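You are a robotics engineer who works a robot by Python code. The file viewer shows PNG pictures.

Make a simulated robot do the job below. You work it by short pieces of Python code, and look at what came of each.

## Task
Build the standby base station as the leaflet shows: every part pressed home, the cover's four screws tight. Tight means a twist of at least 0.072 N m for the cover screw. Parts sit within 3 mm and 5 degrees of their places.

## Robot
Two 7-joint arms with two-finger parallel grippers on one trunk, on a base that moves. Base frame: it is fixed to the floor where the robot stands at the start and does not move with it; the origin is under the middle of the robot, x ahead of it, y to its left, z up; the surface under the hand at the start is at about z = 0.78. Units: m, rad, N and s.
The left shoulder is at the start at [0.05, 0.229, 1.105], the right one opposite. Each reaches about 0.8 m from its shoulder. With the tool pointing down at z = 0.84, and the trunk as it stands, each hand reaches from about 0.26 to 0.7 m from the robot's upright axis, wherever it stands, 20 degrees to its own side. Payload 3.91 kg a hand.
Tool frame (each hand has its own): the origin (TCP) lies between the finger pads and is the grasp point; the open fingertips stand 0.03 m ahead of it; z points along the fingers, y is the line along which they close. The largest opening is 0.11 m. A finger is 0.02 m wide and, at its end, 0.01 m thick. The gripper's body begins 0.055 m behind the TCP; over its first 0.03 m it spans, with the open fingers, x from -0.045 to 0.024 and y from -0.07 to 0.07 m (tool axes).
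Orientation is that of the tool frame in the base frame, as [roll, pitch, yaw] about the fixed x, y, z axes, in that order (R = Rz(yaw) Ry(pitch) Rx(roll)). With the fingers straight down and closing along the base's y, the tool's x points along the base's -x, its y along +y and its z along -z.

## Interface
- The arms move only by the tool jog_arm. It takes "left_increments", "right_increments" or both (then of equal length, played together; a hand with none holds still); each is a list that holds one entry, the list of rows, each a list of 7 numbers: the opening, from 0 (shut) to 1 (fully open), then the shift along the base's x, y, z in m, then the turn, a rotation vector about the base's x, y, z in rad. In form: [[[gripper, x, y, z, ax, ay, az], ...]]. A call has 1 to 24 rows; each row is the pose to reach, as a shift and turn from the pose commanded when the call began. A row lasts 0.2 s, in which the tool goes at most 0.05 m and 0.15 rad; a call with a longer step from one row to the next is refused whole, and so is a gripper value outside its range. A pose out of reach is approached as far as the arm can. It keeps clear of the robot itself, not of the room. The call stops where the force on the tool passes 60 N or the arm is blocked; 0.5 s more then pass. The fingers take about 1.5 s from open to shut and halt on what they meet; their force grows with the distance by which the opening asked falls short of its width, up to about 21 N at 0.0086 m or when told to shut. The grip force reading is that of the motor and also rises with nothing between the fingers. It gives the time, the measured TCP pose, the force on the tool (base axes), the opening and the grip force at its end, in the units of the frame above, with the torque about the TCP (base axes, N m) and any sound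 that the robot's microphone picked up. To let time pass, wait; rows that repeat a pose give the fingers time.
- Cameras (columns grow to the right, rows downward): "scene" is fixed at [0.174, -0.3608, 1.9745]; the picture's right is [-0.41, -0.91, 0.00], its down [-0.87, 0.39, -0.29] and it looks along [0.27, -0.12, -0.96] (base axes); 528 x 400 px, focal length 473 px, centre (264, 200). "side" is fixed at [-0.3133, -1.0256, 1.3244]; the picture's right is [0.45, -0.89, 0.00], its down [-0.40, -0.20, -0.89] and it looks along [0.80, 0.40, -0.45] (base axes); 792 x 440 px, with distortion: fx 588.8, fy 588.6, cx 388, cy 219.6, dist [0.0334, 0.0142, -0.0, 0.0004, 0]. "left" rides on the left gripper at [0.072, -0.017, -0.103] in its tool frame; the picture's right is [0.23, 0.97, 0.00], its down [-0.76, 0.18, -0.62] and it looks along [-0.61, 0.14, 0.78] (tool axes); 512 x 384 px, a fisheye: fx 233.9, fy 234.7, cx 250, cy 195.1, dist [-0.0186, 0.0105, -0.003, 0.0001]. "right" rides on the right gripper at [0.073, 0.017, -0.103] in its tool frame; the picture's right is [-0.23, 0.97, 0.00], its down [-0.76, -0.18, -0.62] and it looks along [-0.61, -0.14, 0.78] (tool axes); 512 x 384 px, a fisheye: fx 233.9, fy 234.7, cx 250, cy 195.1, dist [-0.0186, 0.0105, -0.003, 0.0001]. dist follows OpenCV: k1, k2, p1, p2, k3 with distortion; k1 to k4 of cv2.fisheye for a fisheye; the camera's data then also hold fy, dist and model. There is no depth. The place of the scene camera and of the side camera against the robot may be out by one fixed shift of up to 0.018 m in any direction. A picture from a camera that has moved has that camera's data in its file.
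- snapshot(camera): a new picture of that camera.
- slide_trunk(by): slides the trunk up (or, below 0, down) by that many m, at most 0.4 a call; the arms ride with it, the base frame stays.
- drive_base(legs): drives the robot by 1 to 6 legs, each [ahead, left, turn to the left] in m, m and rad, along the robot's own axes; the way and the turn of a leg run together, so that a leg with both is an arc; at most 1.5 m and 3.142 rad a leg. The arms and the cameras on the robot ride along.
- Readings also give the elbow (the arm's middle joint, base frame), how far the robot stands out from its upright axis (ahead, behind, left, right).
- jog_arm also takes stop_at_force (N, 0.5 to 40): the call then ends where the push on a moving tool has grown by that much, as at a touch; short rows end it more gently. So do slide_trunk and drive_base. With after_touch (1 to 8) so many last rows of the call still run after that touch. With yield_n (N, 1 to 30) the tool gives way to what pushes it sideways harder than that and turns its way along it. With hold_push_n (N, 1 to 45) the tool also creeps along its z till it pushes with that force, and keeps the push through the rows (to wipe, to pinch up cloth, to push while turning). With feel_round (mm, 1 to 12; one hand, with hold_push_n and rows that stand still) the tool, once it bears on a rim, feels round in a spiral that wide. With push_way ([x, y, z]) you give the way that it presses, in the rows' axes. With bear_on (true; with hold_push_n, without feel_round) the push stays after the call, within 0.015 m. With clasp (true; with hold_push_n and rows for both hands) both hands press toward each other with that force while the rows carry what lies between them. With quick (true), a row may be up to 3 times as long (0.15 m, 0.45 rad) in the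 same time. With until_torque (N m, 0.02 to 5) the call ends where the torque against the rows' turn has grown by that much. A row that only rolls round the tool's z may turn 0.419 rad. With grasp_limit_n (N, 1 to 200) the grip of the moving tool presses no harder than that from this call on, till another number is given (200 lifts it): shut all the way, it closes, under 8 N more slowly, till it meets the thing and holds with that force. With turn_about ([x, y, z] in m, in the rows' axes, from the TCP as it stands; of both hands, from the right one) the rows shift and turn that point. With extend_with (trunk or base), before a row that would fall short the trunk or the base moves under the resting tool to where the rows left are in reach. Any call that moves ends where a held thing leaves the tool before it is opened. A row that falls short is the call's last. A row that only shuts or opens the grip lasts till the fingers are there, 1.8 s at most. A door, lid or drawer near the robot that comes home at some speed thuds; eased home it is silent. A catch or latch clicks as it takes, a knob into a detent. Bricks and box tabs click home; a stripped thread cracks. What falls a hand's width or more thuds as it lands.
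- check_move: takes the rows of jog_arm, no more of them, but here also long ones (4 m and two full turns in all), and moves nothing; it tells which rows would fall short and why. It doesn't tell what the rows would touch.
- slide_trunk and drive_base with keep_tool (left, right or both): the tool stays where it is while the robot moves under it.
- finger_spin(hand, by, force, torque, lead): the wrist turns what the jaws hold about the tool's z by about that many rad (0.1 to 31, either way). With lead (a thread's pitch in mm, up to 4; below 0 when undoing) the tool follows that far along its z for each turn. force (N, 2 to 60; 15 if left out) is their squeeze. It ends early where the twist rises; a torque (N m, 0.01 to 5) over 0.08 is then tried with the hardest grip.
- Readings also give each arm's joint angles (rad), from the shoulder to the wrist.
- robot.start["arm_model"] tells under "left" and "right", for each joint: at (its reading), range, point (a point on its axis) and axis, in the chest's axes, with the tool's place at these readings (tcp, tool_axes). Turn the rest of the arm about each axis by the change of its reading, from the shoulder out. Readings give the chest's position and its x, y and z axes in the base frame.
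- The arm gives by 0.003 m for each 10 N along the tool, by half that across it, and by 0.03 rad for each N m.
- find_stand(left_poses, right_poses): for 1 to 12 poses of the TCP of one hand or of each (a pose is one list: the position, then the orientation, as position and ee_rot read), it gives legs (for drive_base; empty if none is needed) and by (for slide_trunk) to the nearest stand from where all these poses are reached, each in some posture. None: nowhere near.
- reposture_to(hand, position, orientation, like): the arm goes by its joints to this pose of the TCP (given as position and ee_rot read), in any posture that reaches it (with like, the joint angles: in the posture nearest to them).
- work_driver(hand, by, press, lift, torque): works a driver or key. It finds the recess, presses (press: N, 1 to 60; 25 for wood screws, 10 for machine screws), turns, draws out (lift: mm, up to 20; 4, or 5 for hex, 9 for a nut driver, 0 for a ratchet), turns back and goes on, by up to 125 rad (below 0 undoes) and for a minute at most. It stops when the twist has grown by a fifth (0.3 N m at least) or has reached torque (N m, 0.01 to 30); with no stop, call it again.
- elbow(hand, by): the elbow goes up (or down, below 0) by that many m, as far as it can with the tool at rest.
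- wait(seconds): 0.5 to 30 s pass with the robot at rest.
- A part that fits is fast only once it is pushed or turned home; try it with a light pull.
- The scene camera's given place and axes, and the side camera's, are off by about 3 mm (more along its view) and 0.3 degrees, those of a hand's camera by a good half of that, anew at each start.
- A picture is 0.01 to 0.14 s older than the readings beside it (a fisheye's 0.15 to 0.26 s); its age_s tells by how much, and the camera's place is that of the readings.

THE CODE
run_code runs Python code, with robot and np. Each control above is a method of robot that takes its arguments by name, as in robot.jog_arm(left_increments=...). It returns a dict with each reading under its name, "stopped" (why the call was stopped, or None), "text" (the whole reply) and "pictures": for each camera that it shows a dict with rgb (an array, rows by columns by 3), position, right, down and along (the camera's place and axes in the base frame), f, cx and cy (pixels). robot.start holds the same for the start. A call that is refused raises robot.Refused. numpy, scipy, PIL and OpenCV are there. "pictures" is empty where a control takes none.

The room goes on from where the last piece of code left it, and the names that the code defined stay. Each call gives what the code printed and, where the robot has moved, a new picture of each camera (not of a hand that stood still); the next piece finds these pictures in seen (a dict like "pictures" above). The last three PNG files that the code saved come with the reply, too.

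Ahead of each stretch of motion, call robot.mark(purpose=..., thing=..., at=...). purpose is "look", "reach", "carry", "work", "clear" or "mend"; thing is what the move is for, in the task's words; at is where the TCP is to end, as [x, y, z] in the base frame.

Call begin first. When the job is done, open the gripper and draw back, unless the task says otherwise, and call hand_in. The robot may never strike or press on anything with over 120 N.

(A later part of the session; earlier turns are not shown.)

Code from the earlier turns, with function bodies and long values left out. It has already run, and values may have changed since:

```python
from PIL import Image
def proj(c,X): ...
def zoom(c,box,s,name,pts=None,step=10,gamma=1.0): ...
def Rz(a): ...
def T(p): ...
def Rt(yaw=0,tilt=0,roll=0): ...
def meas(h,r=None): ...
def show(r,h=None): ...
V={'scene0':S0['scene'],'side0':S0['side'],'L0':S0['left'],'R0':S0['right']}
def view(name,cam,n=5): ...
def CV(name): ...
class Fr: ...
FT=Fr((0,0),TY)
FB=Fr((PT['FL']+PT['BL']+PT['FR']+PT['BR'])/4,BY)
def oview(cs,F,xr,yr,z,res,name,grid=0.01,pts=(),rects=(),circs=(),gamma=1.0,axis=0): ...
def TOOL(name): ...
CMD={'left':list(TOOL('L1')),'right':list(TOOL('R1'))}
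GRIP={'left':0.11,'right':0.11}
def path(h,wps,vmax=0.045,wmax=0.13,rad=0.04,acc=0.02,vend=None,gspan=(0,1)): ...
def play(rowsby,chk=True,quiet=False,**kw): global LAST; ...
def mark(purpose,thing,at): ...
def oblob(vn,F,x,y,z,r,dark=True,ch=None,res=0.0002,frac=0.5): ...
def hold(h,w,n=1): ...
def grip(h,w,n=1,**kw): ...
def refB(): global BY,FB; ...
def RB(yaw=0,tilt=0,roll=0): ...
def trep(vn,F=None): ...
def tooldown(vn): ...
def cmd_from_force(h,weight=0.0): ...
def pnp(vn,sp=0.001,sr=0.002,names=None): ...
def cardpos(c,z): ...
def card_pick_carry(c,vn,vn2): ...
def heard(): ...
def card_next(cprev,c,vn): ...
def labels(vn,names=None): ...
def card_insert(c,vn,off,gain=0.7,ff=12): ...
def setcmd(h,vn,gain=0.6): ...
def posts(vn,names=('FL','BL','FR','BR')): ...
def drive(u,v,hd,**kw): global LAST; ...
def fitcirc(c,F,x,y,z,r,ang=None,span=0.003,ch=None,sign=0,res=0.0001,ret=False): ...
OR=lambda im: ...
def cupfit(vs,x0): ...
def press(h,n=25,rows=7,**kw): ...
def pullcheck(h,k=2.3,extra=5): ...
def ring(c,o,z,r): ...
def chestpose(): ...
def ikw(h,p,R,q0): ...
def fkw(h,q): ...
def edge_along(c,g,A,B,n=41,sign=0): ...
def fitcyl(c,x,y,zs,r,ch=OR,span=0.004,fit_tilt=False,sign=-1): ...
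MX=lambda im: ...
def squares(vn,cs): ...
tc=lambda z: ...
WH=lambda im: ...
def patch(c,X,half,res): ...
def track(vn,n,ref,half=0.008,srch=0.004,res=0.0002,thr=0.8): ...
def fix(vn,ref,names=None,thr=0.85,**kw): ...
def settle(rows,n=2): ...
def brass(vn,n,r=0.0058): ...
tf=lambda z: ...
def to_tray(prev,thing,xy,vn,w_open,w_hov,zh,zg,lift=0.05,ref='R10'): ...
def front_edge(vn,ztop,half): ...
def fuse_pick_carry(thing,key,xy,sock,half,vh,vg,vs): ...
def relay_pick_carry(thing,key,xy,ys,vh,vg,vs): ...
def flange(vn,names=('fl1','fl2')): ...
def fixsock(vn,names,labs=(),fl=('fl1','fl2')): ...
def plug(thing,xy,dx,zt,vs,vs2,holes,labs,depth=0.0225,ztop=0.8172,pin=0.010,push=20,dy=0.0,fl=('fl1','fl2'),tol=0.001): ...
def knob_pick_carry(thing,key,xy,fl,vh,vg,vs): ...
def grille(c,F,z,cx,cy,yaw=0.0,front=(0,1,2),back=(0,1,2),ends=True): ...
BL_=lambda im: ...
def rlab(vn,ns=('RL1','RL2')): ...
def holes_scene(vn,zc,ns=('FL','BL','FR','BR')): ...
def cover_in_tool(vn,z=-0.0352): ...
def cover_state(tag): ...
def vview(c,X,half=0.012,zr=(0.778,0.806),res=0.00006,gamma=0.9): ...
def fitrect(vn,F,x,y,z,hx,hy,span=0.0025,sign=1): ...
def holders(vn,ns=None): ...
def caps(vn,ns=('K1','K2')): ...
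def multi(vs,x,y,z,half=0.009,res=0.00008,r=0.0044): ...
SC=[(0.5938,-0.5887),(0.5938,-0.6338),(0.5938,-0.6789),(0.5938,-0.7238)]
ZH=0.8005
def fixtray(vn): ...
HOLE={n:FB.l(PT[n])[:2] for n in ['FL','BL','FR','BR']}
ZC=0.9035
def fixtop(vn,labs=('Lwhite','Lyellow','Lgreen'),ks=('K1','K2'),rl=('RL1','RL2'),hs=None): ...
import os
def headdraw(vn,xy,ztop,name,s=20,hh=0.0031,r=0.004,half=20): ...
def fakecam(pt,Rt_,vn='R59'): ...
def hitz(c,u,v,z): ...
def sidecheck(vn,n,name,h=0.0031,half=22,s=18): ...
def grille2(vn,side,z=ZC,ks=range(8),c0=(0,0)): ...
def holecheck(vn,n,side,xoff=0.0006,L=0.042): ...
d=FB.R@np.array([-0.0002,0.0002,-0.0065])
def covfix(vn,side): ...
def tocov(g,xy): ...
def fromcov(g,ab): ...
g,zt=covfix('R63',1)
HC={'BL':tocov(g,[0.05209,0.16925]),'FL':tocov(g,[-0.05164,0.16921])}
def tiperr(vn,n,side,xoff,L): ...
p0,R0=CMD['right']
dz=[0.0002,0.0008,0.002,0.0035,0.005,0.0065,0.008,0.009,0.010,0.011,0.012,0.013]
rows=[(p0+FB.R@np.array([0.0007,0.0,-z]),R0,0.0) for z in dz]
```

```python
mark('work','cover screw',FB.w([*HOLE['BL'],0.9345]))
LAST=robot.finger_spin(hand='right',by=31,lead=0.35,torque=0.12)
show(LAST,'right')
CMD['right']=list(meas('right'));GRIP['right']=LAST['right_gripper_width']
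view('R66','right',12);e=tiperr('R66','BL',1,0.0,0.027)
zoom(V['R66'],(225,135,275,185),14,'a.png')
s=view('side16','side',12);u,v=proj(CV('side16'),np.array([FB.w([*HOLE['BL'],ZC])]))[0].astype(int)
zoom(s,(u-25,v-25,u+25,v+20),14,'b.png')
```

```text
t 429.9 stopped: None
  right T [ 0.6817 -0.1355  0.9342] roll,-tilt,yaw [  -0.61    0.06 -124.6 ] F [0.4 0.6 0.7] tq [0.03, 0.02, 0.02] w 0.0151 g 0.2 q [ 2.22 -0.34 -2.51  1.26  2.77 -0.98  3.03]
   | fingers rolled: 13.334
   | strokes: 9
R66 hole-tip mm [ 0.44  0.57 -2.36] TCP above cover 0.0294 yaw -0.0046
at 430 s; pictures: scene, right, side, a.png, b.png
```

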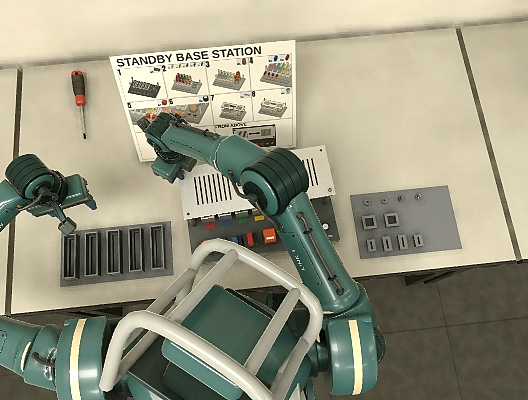

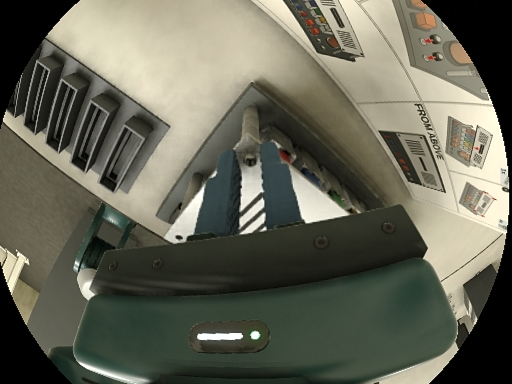

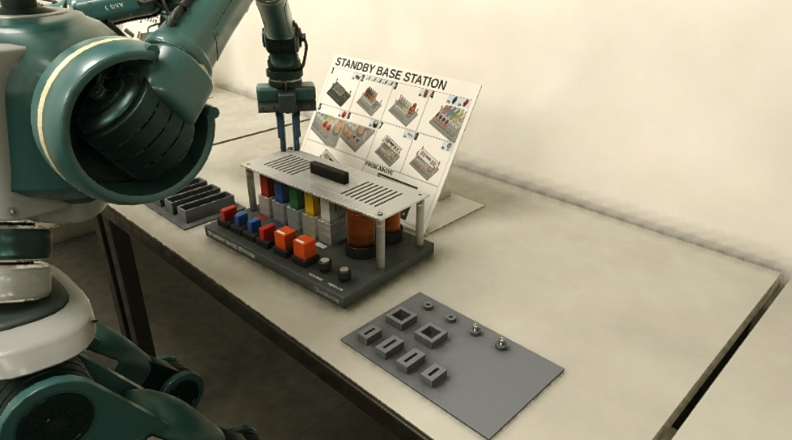

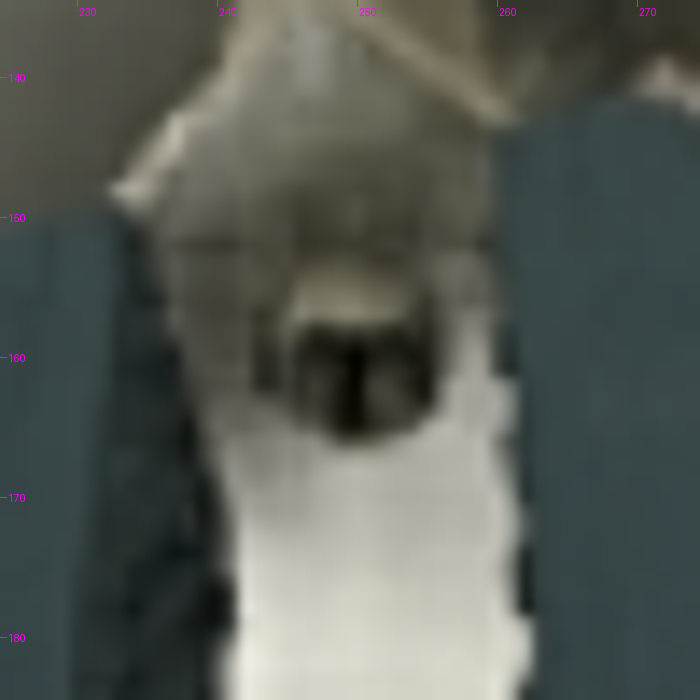

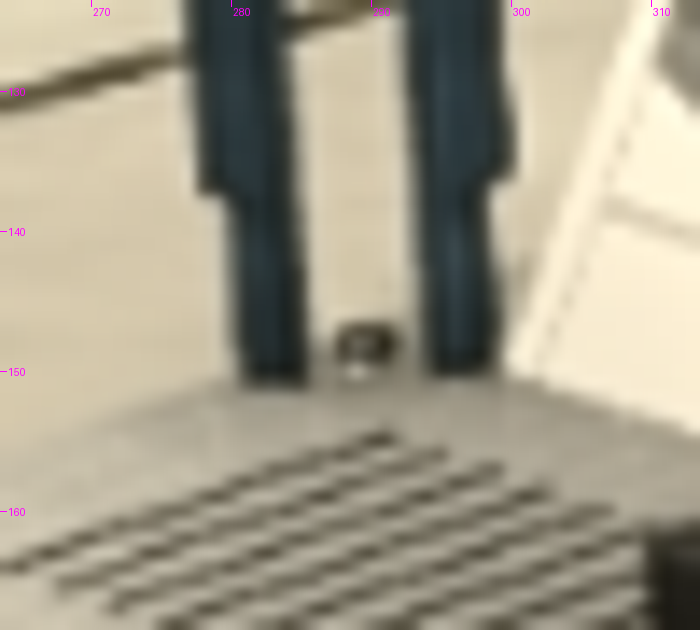

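```python
LAST=robot.finger_spin(hand='right',by=31,lead=0.1,torque=0.12)
show(LAST,'right')
CMD['right']=list(meas('right'));GRIP['right']=LAST['right_gripper_width']
view('R67','right',12);e=tiperr('R67','BL',1,0.0,0.027)
zoom(V['R67'],(225,135,275,185),14,'a.png')
s=view('side17','side',12);u,v=proj(CV('side17'),np.array([FB.w([*HOLE['BL'],ZC])]))[0].astype(int)
zoom(s,(u-25,v-25,u+25,v+20),14,'b.png')
```

```text
t 496.9 stopped: it turns too hard, or the strokes slip, at about 0.08 N m
  right T [ 0.6827 -0.1357  0.9354] roll,-tilt,yaw [ 0.32  0.46 28.16] F [-0.5 -0.4  0.3] tq [0.01, -0.01, 0.0] w 0.0158 g 0.0 q [ 1.29 -0.09 -1.13  1.25  1.14 -1.9   0.71]
   | fingers rolled: 15.568
   | strokes: 8
   | stopped: it turns too hard, or the strokes slip, at about 0.08 N m
R67 hole-tip mm [-1.64 -0.57 -4.17] TCP above cover 0.0312 yaw -0.0028
at 497 s; pictures: scene, right, side, a.png, b.png
```

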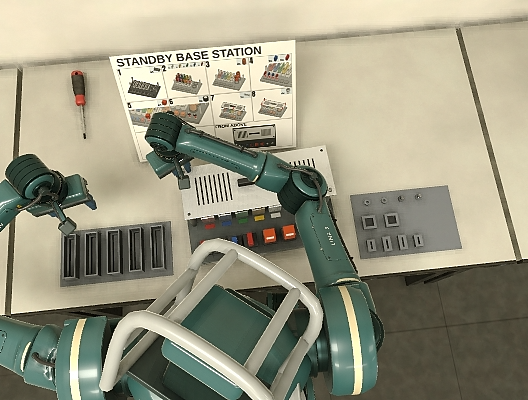

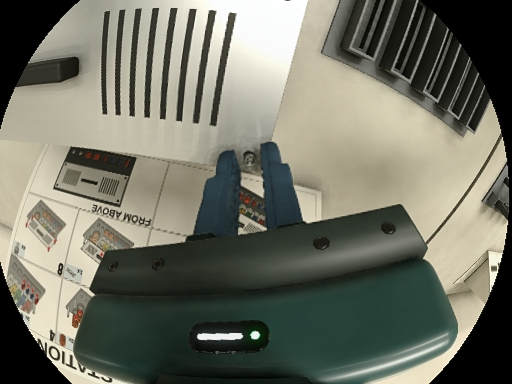

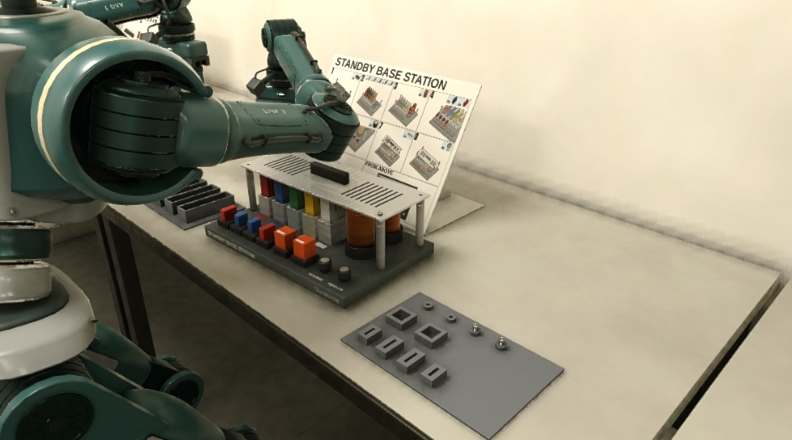

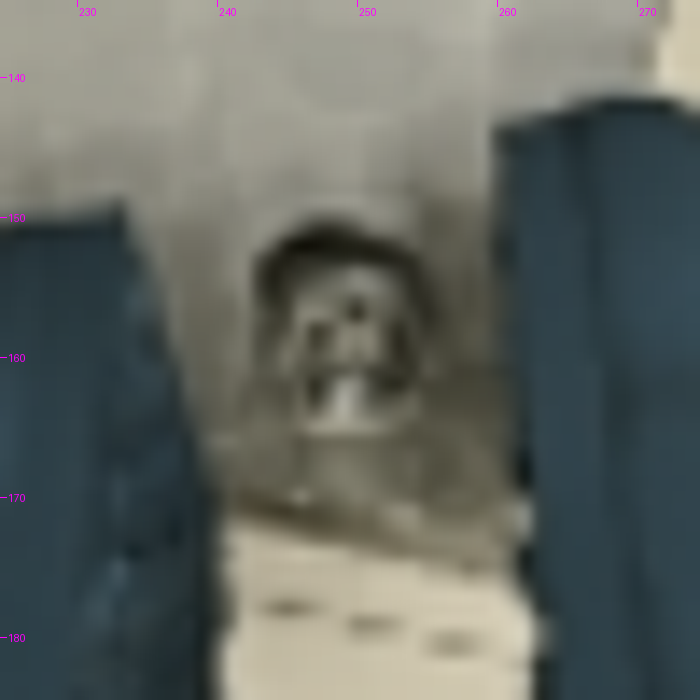

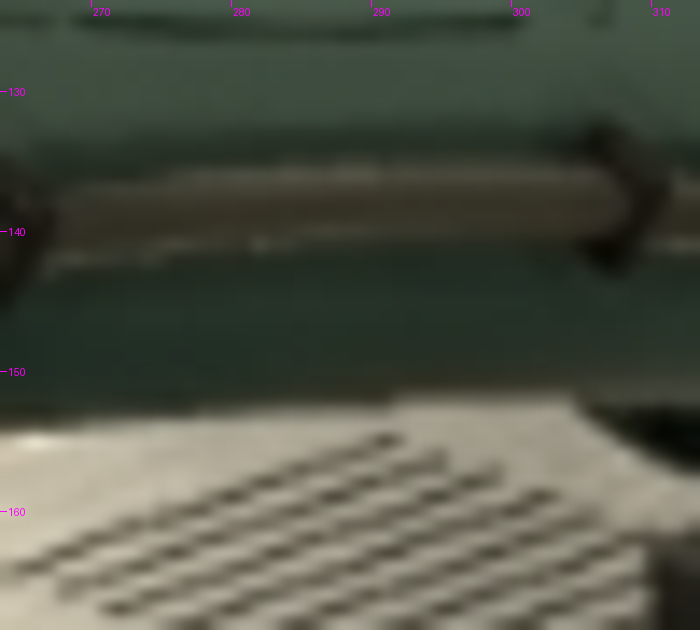

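```python
print(LAST['right_elbow'],T(np.array(LAST['right_elbow'])))
for i in range(3):
    r=robot.snapshot(camera='side');print([ (k,r[k]) for k in r if k not in('pictures','text')][:8]);print(r['text'][:300])
```

```text
[0.4131, -0.5525, 1.0392] [ 0.56431 -0.39681  1.0392 ]
[('stopped', None), ('taken', '')]
taken
[('stopped', None), ('taken', '')]
taken
[('stopped', None), ('taken', '')]
taken
at 497 s; pictures: none, as the robot has not moved
```

```python
def twist(n=6):
    global LAST
    o=[]
    for i in range(n):
        LAST=robot.wait(seconds=0.5);o.append(LAST['right_ft_torque'][2])
    return o
p0,R0=CMD['right'];p1=p0+FB.R@np.array([-0.0015,-0.0007,-0.0003])
mark('work','cover screw',p1)
rows=[(p1,R0,0.0158),(p1,R0,0.0)]
play({'right':rows},chk=False,quiet=True)
print(LAST['right_gripper_width'],LAST['right_grasp_force'],LAST['right_force'],LAST['right_ft_torque'])
view('R68','right',8)
rows=[(p1,Rz(-a)@R0,0.0) for a in(0.08,0.16,0.24,0.32,0.40)]
play({'right':rows},chk=False,until_torque=0.15)
print(twist(6),LAST['right_mean force'])
view('R69','right',8)
ims=[np.array(zoom(V[k],(232,140,268,176),11,'c.png',step=5)) for k in ['R67','R68','R69']]
Image.fromarray(np.concatenate(ims,1)).save('a.png')
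```

```text
0.0077 21.2 [-0.6, -0.3, 0.2] [-0.04, 0.01, -0.01]
  read-cmd right [-1.1  1.3 -0.2] [ 0.8 -8.   6.8]
t 499.3 stopped: None
  right T [ 0.6801 -0.1352  0.9349] roll,-tilt,yaw [0.32 0.   5.63] F [0.6 3.  0.6] tq [0.04, -0.06, 0.0] w 0.0076 g 20.7 q [ 1.4  -0.04 -1.29  1.27  1.32 -1.78  1.16]
   | right joints allow a turn about the tool's z of: [1.92, -4.189]
[-0.01, -0.02, -0.02, -0.03, -0.02, -0.02] [1.02, 2.86, 1.62]
at 502 s; pictures: scene, right, side, c.png, a.png
```

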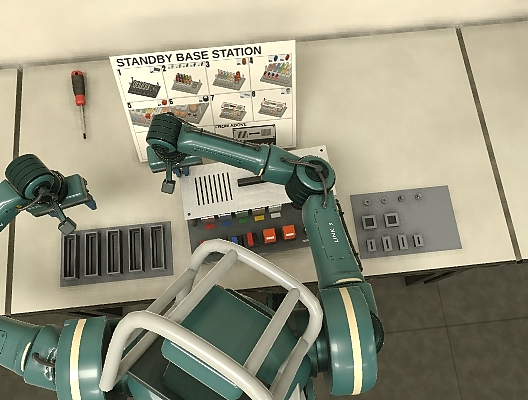

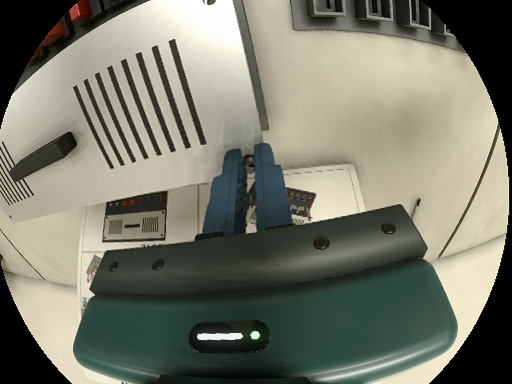

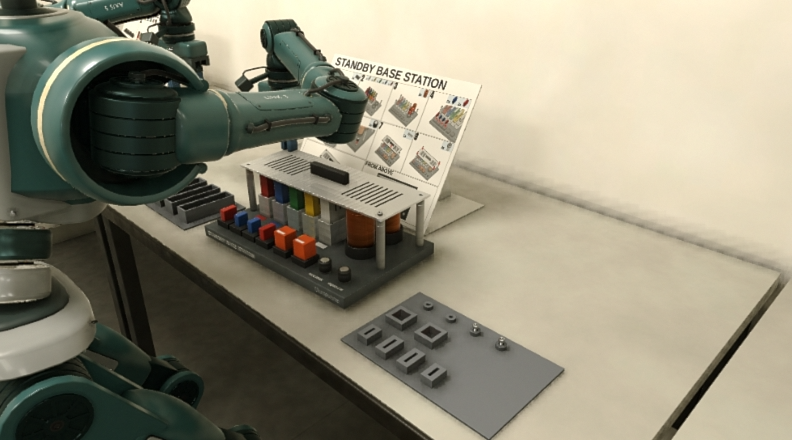

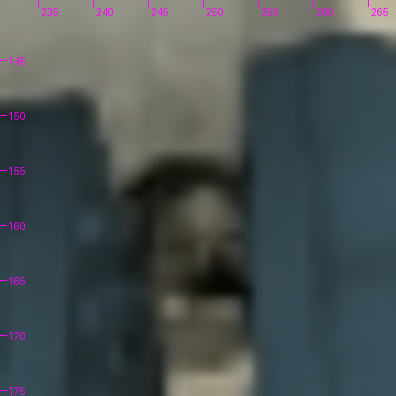

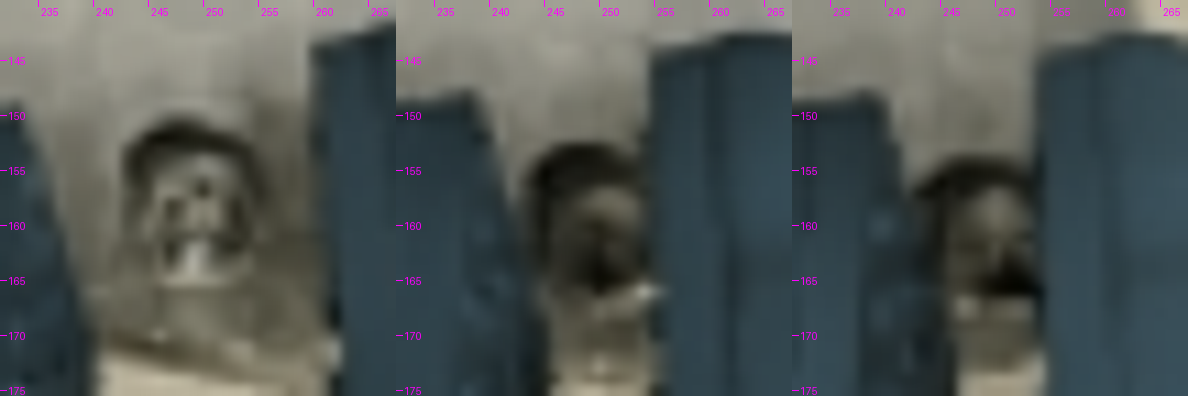

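```python
p1,R1=CMD['right']
rows=[(p1,Rz(-a)@R1,0.0) for a in(0.01,0.02,0.029,0.036,0.042,0.046,0.049,0.051)]
play({'right':rows},chk=False)
o=twist(8);print(o,np.mean(o),LAST['right_mean force'])
```

```text
read-cmd right [-1.   1.5 -0.2] [1.7 6.1 2.8]
t 504.0 stopped: None
  right T [ 0.6802 -0.135   0.9349] roll,-tilt,yaw [0.44 0.8  2.48] F [-2.1  0.8 -0.6] tq [0.05, 0.09, 0.01] w 0.0074 g 21.0 q [ 1.39 -0.05 -1.29  1.26  1.32 -1.79  1.21]
   | right joints allow a turn about the tool's z of: [1.92, -4.189]
[0.0, 0.02, -0.05, 0.0, 0.0, 0.02, 0.03, 0.03] 0.00625 [-2.65, 1.05, 0.41]
at 508 s; pictures: scene, right, side
```

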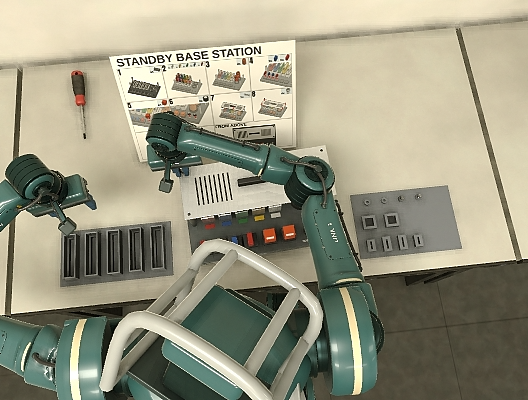

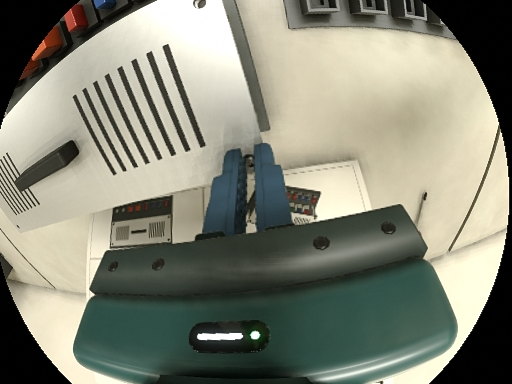

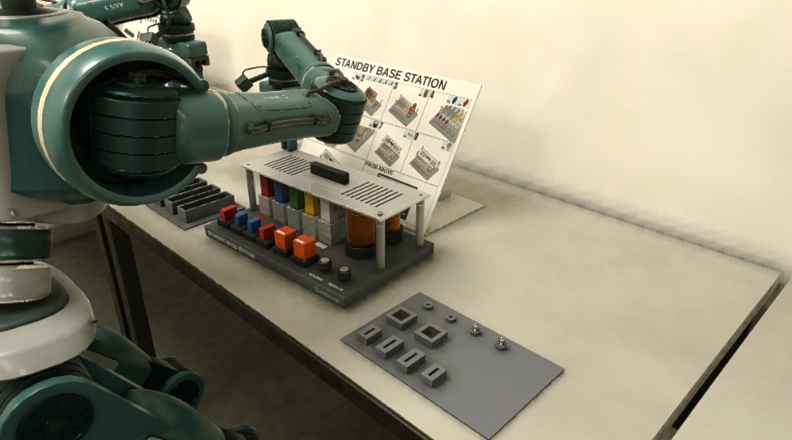

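```python
p1,R1=CMD['right'];p1=p1+np.array([-0.0002,0.0001,0])
rows=[(p1,Rz(-a)@R1,0.0) for a in np.arange(1,9)*0.06]
play({'right':rows},chk=False,until_torque=0.085)
print(LAST['text'][-400:])
view('R70','right',8)
ims=[np.array(zoom(V[k],(232,140,268,176),11,'c.png',step=5)) for k in ['R68','R69','R70']]
Image.fromarray(np.concatenate(ims,1)).save('a.png');os.remove('c.png')
```

```text
read-cmd right [0.4 1.2 0.9] [ 2.3 -2.2  3.8]
t 510.8 stopped: None
  right T [ 0.6814 -0.1353  0.936 ] roll,-tilt,yaw [  0.49   0.4  -24.96] F [ 0.8  3.  -0.3] tq [0.01, -0.02, 0.01] w 0.0082 g 21.6 q [ 1.38 -0.05 -1.26  1.27  1.29 -1.8   1.69]
   | right joints allow a turn about the tool's z of: [1.396, -4.712]
, 1.274, 1.293, -1.798, 1.689]
right_elbow: [0.4168, -0.5675, 1.0604]
right joints allow a turn about the tool's z of: [1.396, -4.712]
trunk travel left (down, up): [-0.335, 0.168]
robot x, y, heading: [0.1423, -0.2652, -0.323]
stands out: [0.51, 0.295, 0.581, 0.295]
chest position: [0.1426, -0.2699, 1.1129]
chest axes: [[0.9481, -0.3179, -0.0001], [0.3179, 0.9481, -0.0003], [0.0002, 0.0003, 1.0]]
at 511 s; pictures: scene, right, side, a.png
```

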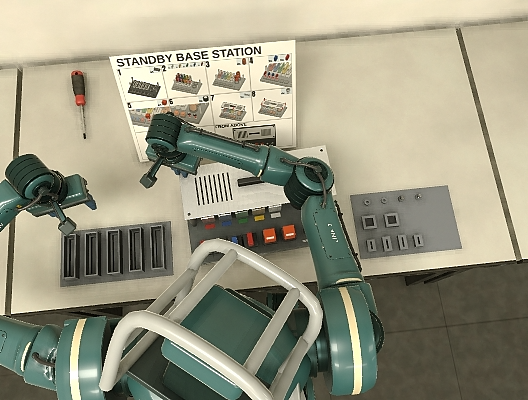

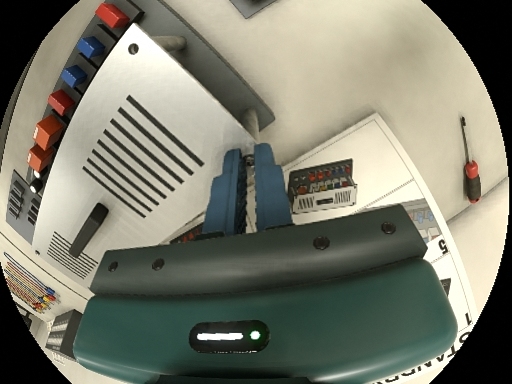

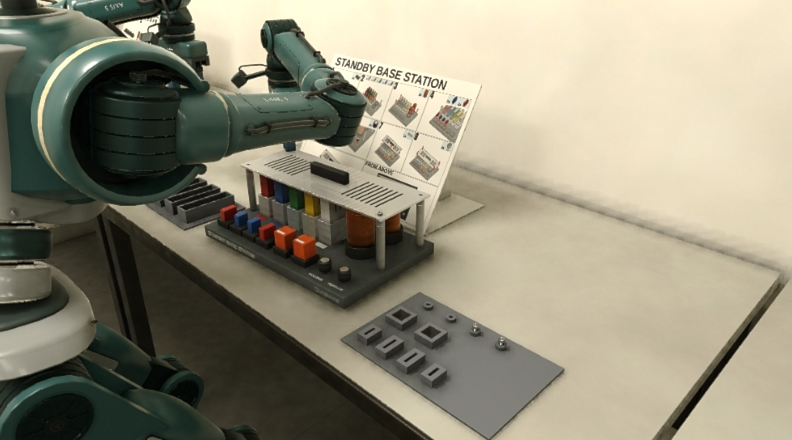

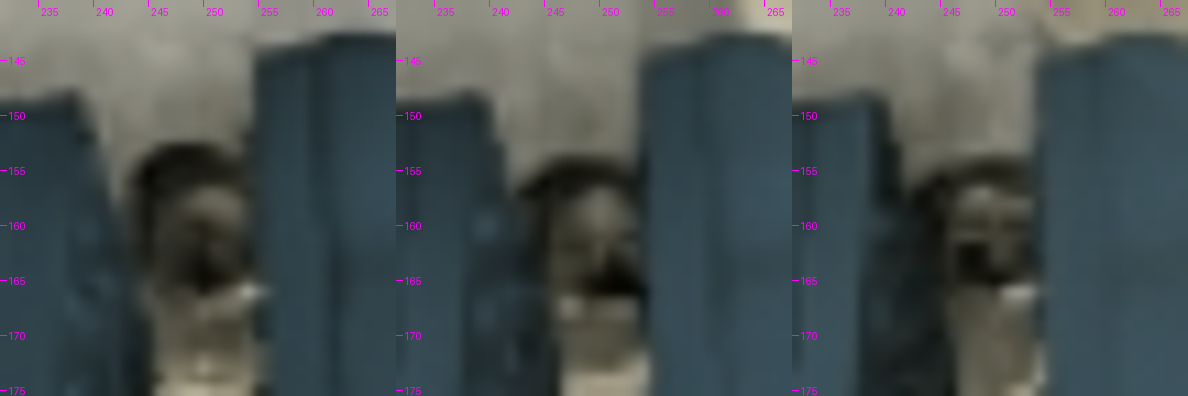

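```python
p1,R1=CMD['right'];p1=p1+FT.R@np.array([0.0,0.0003,-0.0003])
rows=[(p1,Rz(-a)@R1,0.0) for a in np.arange(1,11)*0.07]
play({'right':rows},chk=False,until_torque=0.074)
view('R71','right',8)
ims=[np.array(zoom(V[k],(232,140,268,176),11,'c.png',step=5)) for k in ['R69','R70','R71']]
Image.fromarray(np.concatenate(ims,1)).save('a.png');os.remove('c.png')
```

```text
read-cmd right [ 0.6  2.2 -0.4] [-2.8 -3.5  5.8]
t 513.4 stopped: None
  right T [ 0.6816 -0.134   0.9344] roll,-tilt,yaw [  0.44   0.23 -64.95] F [1.5 1.3 0.7] tq [-0.04, -0.04, 0.07] w 0.0076 g 20.9 q [ 1.38 -0.05 -1.28  1.28  1.29 -1.79  2.39]
   | right joints allow a turn about the tool's z of: [0.698, -5.411]
at 513 s; pictures: scene, right, side, a.png
```

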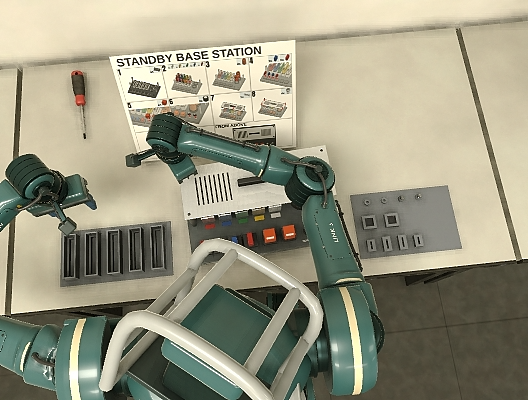

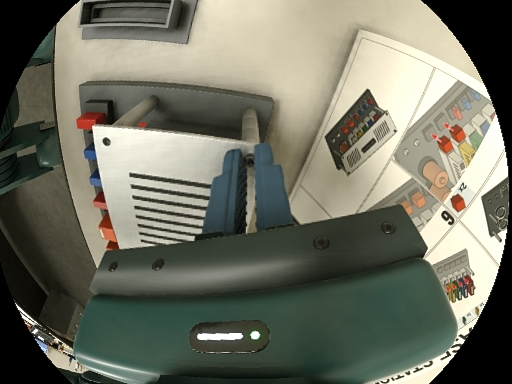

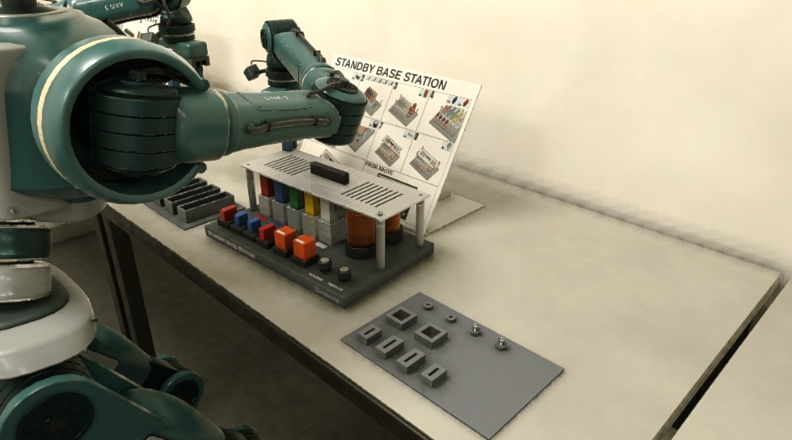

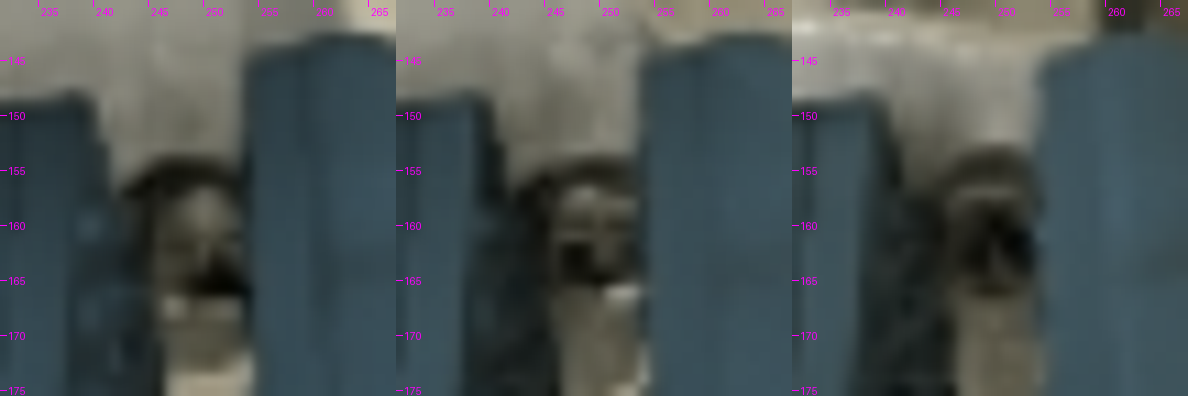

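```python
o=twist(8);print(o,np.mean(o),LAST['right_mean force'],LAST['right_gripper_width'])
```

```text
[0.08, 0.03, 0.02, 0.07, 0.02, 0.02, 0.02, -0.01] 0.03125 [2.86, 0.88, 0.44] 0.0076
at 517 s; pictures: scene, side
```

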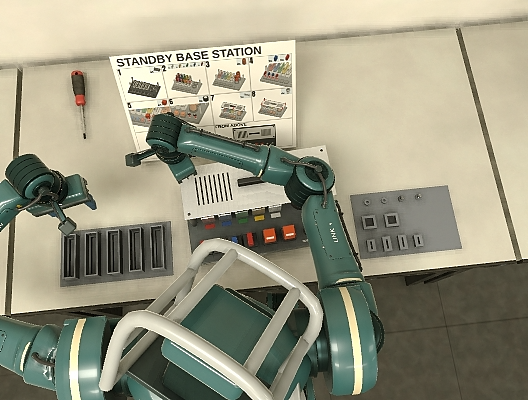

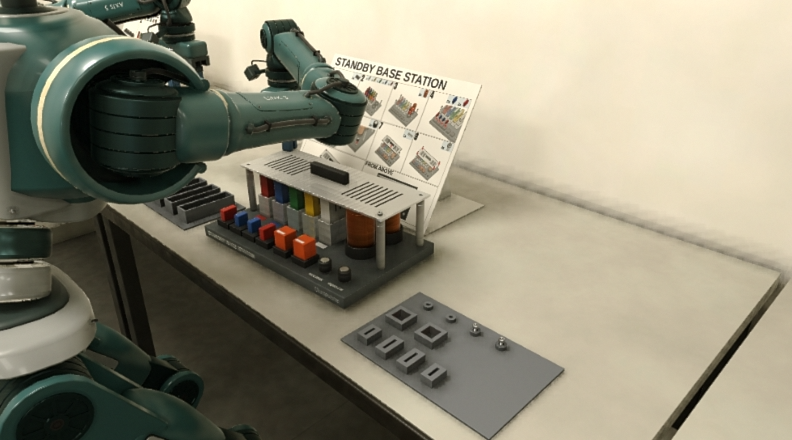

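```python
p0,R0=CMD['right']
mark('clear','cover screw',p0+[0,0,0.03])
play({'right':[(p0,R0,0.016),(p0+[0,0,0.001],R0,0.016)]},chk=False,quiet=True)
p0=CMD['right'][0]
tg=FT.w([SC[2][0]-0.001,SC[2][1],0.847])
mark('reach','cover screw',FT.w([*SC[2],0.8265]))
wps=[(p0+[0,0,0.05],Rt(-55),0.016),(FT.w([0.61,-0.60,0.98]),Rt(2),0.016),(tg+[0,0,0.04],Rt(4),0.016),(tg,Rt(4),0.016)]
rows=settle(path('right',wps,vmax=0.045,rad=[0.025,0.06,0.02],acc=0.015,vend=0.008),2);print(len(rows))
play({'right':rows})
view('R72','right',10);fixtray('R72')
oview(['R72'],FT,(0.575,0.615),(-0.735,-0.575),ZH,0.00015,'a.png',circs=[(*s,0.004) for s in SC])
s=view('side18','side',12);u,v=proj(CV('side18'),np.array([FB.w([*HOLE['BL'],ZC])]))[0].astype(int)
zoom(s,(u-25,v-25,u+25,v+20),14,'b.png')
```

```text
22
  read-cmd right [1.3 1.4 0.1] [ 1.6  0.1 -4.5]
t 522.9 stopped: None
  right T [ 0.5941 -0.6775  0.8471] roll,-tilt,yaw [0.09 0.   3.74] F [ 0.1 -1.  -1. ] tq [-0.01, -0.02, -0.01] w 0.0166 g 0.1 q [ 1.14  1.48 -1.36  1.8   1.49 -1.37  0.24]
   | right joints allow a turn about the tool's z of: [2.618, -3.142]
R72 pnp 2 pts rms px 0.03 shift T [-1.5 -0.4  0.1] [ 0.   0.1 -0.1]
R72 pnp 2 pts rms px 0.04 shift T [-1.5 -0.4  0.1] [ 0.   0.1 -0.2]
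R72 tool [ 0.5939 -0.6785  0.8479] [0.07 0.08 3.76]
at 523 s; pictures: scene, right, side, a.png, b.png
```

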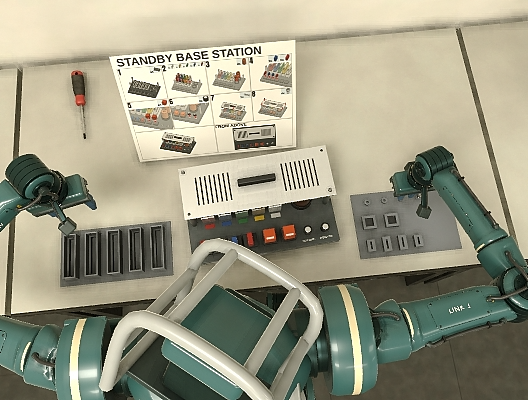

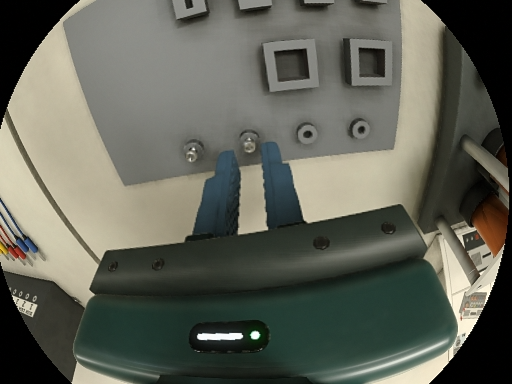

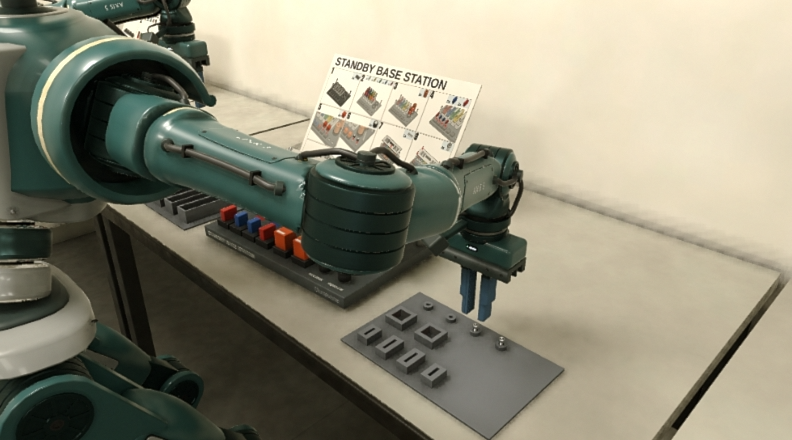

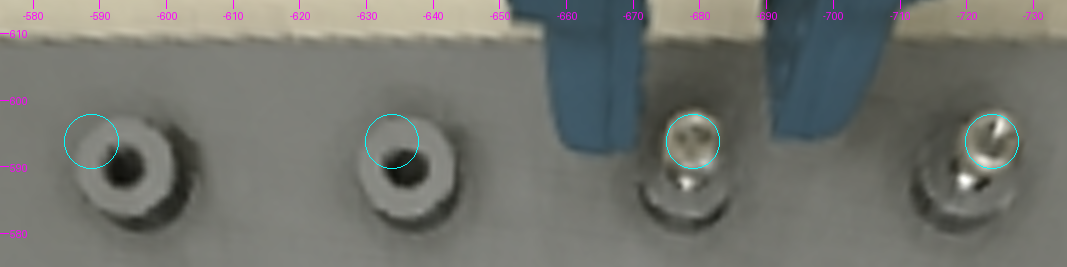

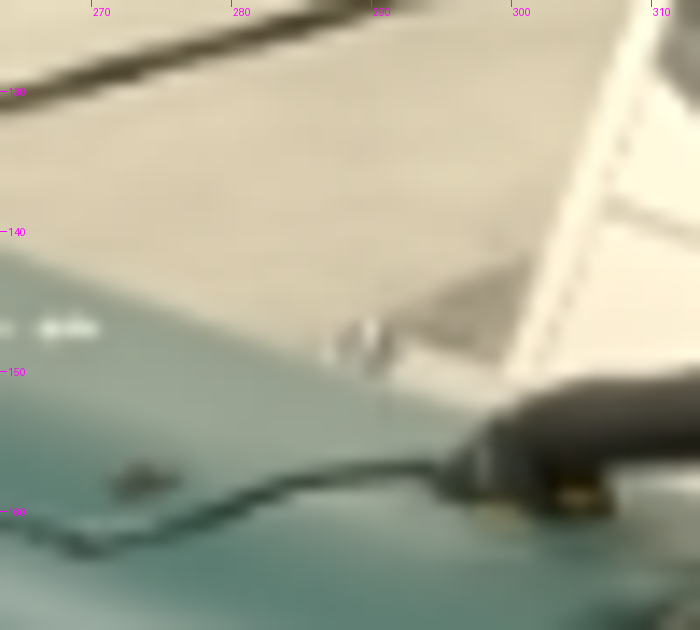

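```python
p,R=TOOL('R72');d=FT.w([SC[2][0]+0.0001,SC[2][1],0.8262])-p
p0,R0=CMD['right']
rows=settle(path('right',[(p0+d,R0,0.016)],vmax=0.02,acc=0.008),1)
play({'right':rows},chk=False)
view('R73','right',8);fixtray('R73')
zoom(V['R73'],(225,135,275,185),14,'a.png')
```

```text
read-cmd right [ 0.8  0.1 -0. ] [ 1.6  0.1 -4.5]
t 523.9 stopped: None
  right T [ 0.5936 -0.6792  0.8253] roll,-tilt,yaw [0.09 0.   3.74] F [0.4 1.  0.2] tq [0.01, -0.02, -0.02] w 0.0166 g 0.0 q [ 1.1   1.47 -1.39  1.78  1.47 -1.31  0.24]
   | right joints allow a turn about the tool's z of: [2.618, -3.142]
R73 pnp 2 pts rms px 0.03 shift T [-0.2  0.5  1.4] [ 0.2  0.1 -0.2]
R73 pnp 2 pts rms px 0.03 shift T [-0.2  0.5  1.4] [ 0.2  0.1 -0.2]
R73 tool [ 0.594  -0.6786  0.827 ] [0.08 0.07 3.81]
at 524 s; pictures: scene, right, side, a.png
```

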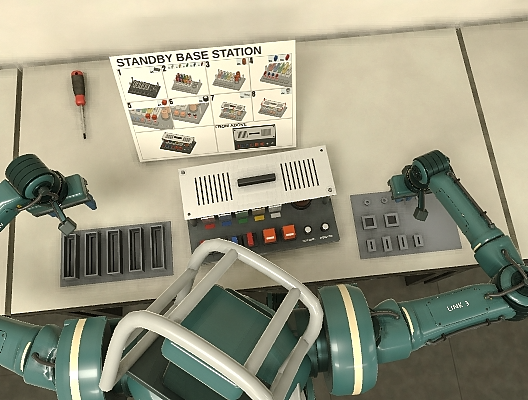

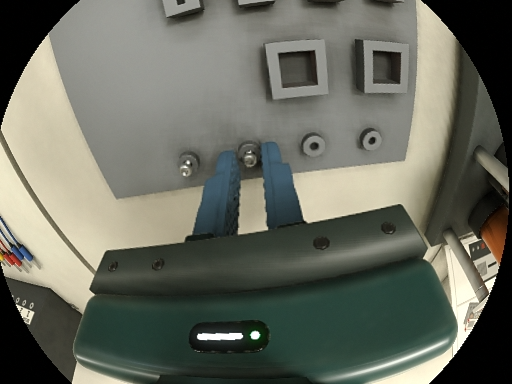

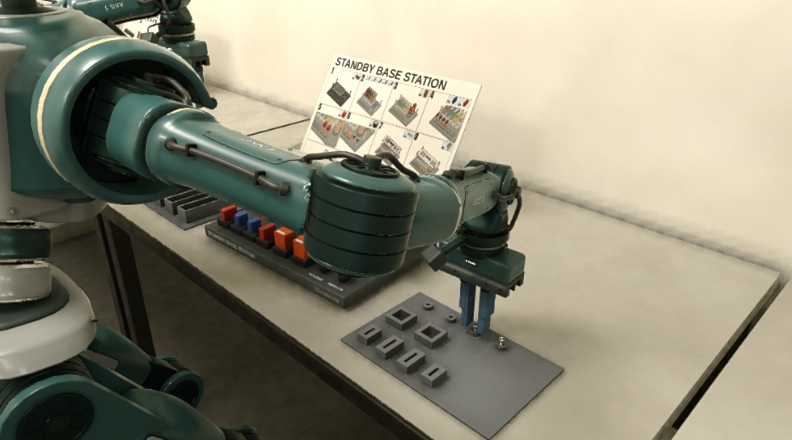

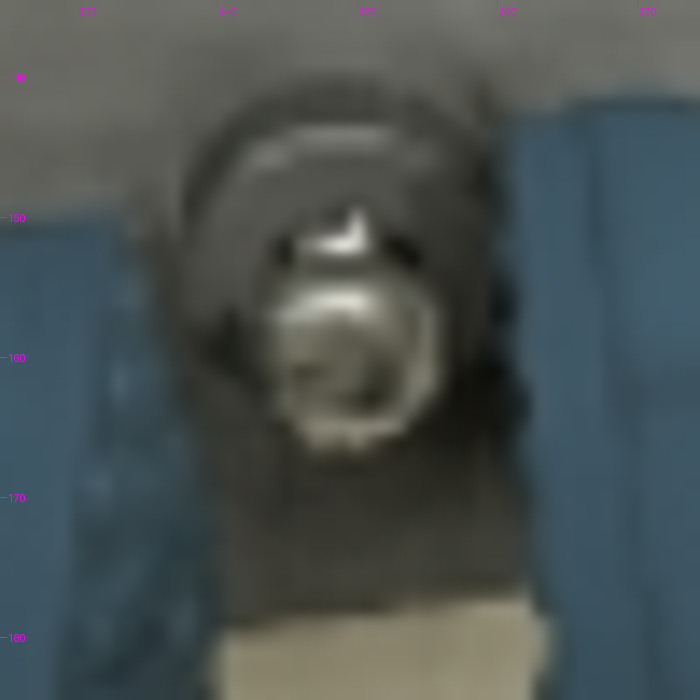

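```python
grip('right',0.0,2,quiet=True);print(LAST['right_gripper_width'],LAST['right_grasp_force'])
assert 0.007<LAST['right_gripper_width']<0.009
p0,R0=CMD['right']
tg=FB.w([HOLE['BR'][0]+0.0002,HOLE['BR'][1],0.9545])
mark('carry','cover screw',FB.w([*HOLE['BR'],0.937]))
wps=[(p0+[0,0,0.03],R0,0.0),(FT.w([0.62,-0.63,0.985]),RB(),0.0),(tg+[0,0,0.035],RB(),0.0),(tg,RB(),0.0)]
rows=settle(path('right',wps,vmax=0.045,rad=[0.012,0.06,0.025],acc=0.012,vend=0.008),2);print(len(rows))
play({'right':rows})
view('R74','right',10)
g,zt=covfix('R74',-1);print(g,zt)
f=fitcirc('R74',FB,*fromcov(g,[0.0518,-0.1682]),zt,0.0034,sign=1,span=0.002,ang=range(80,281,6));print(f)
HC['BR']=tocov(g,f[:2]);print(HC)
e=tiperr('R74','BR',-1,0.0002,0.0435)
zoom(V['R74'],(225,125,275,175),14,'a.png')
s=view('side19','side',12);u,v=proj(CV('side19'),np.array([FB.w([*HOLE['BL'],ZC])]))[0].astype(int)
zoom(s,(u-25,v-25,u+25,v+20),14,'b.png')
```

```text
0.008 20.8
15
  read-cmd right [ 1.   0.8 -0.7] [0.5 1.  1.2]
t 527.9 stopped: None
  right T [ 0.7061 -0.4695  0.9538] roll,-tilt,yaw [0.03 0.06 3.91] F [-0.1  0.5  0.4] tq [0.01, 0.01, -0.01] w 0.008 g 21.3 q [ 1.46  0.86 -1.31  1.66  1.51 -1.75  0.72]
   | right joints allow a turn about the tool's z of: [2.269, -3.665]
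[-0.00023 -0.00056 -0.0002   0.99993] 0.9040058964277955
(np.float64(0.05136561702673799), np.float64(-0.16858421699014747), np.float64(0.0033467844223862364), 8.368120236487957e-05)
{'BL': array([0.05175, 0.1685 ]), 'FL': array([-0.05198,  0.168  ]), 'BR': array([ 0.05163, -0.16801])}
R74 hole-tip mm [-1.66 -2.08 -7.  ] TCP above cover 0.0505 yaw -0.0002
at 528 s; pictures: scene, right, side, a.png, b.png
```

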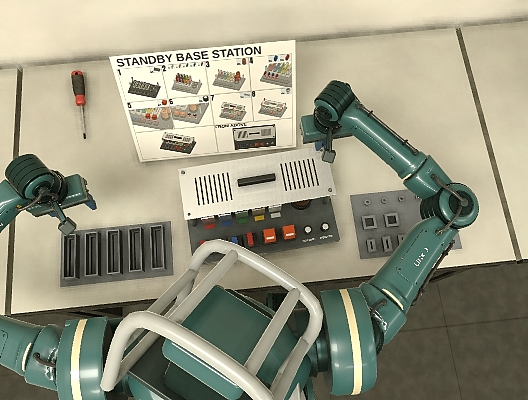

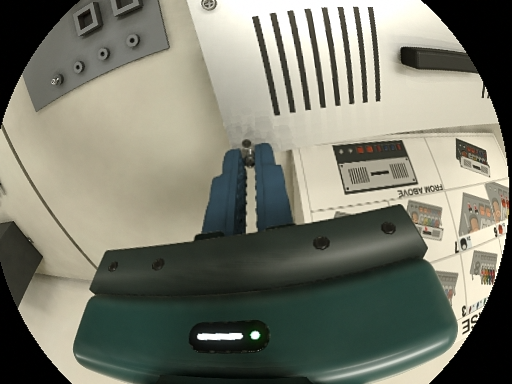

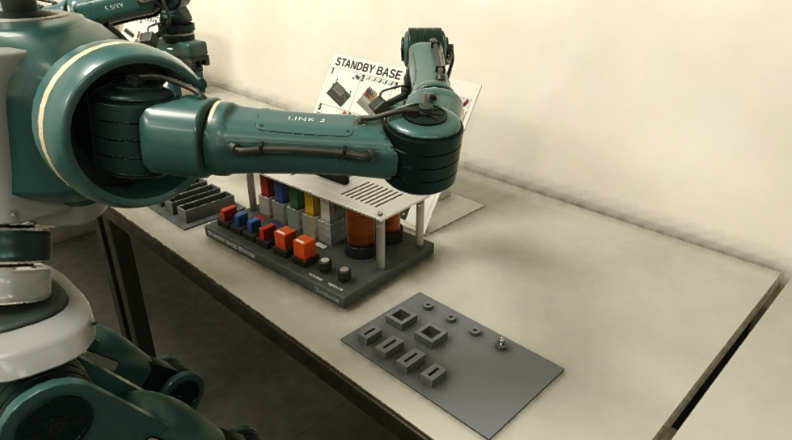

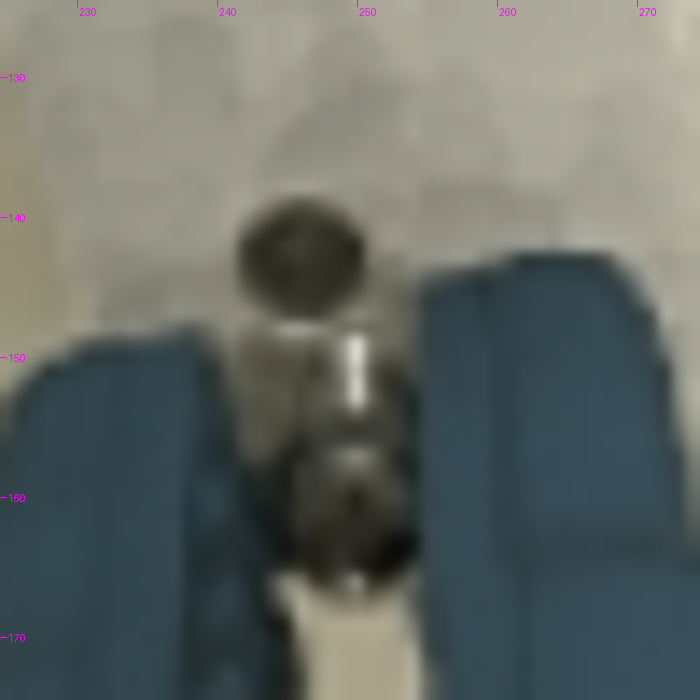

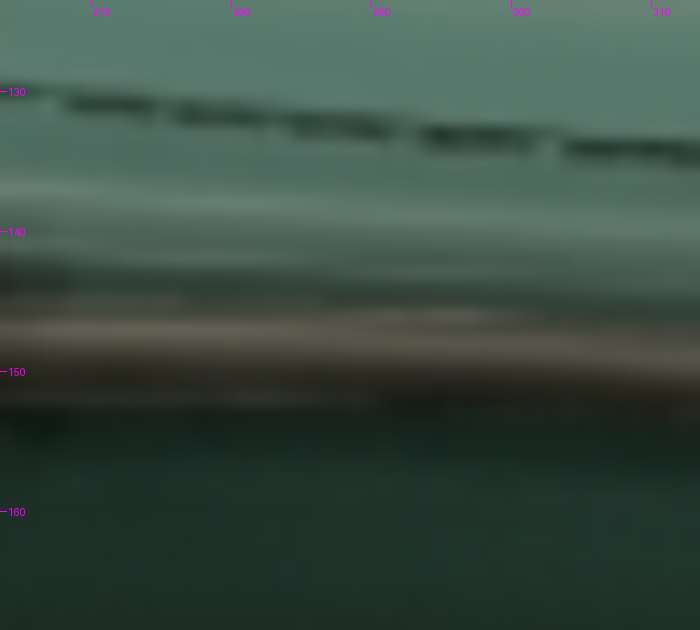

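```python
p0,R0=CMD['right'];d=FB.R@np.array([-0.0011,-0.0016,-0.0056])
rows=[(p0+d*s,R0,0.0) for s in(0.3,0.7,1)]
play({'right':settle(rows,2)},chk=False)
view('R75','right',8);e=tiperr('R75','BR',-1,0.0002,0.0435)
zoom(V['R75'],(225,125,275,175),14,'a.png')
```

```text
read-cmd right [-0.   0.9  0. ] [0.5 1.  1.2]
t 528.9 stopped: None
  right T [ 0.7041 -0.4711  0.9489] roll,-tilt,yaw [0.03 0.06 3.91] F [ 0.9 -0.   0.2] tq [-0.01, -0.01, 0.0] w 0.008 g 20.9 q [ 1.44  0.86 -1.31  1.67  1.51 -1.74  0.72]
   | right joints allow a turn about the tool's z of: [2.269, -3.665]
R75 hole-tip mm [-0.34 -0.46 -1.44] TCP above cover 0.0449 yaw -0.0014
at 529 s; pictures: scene, right, side, a.png
```

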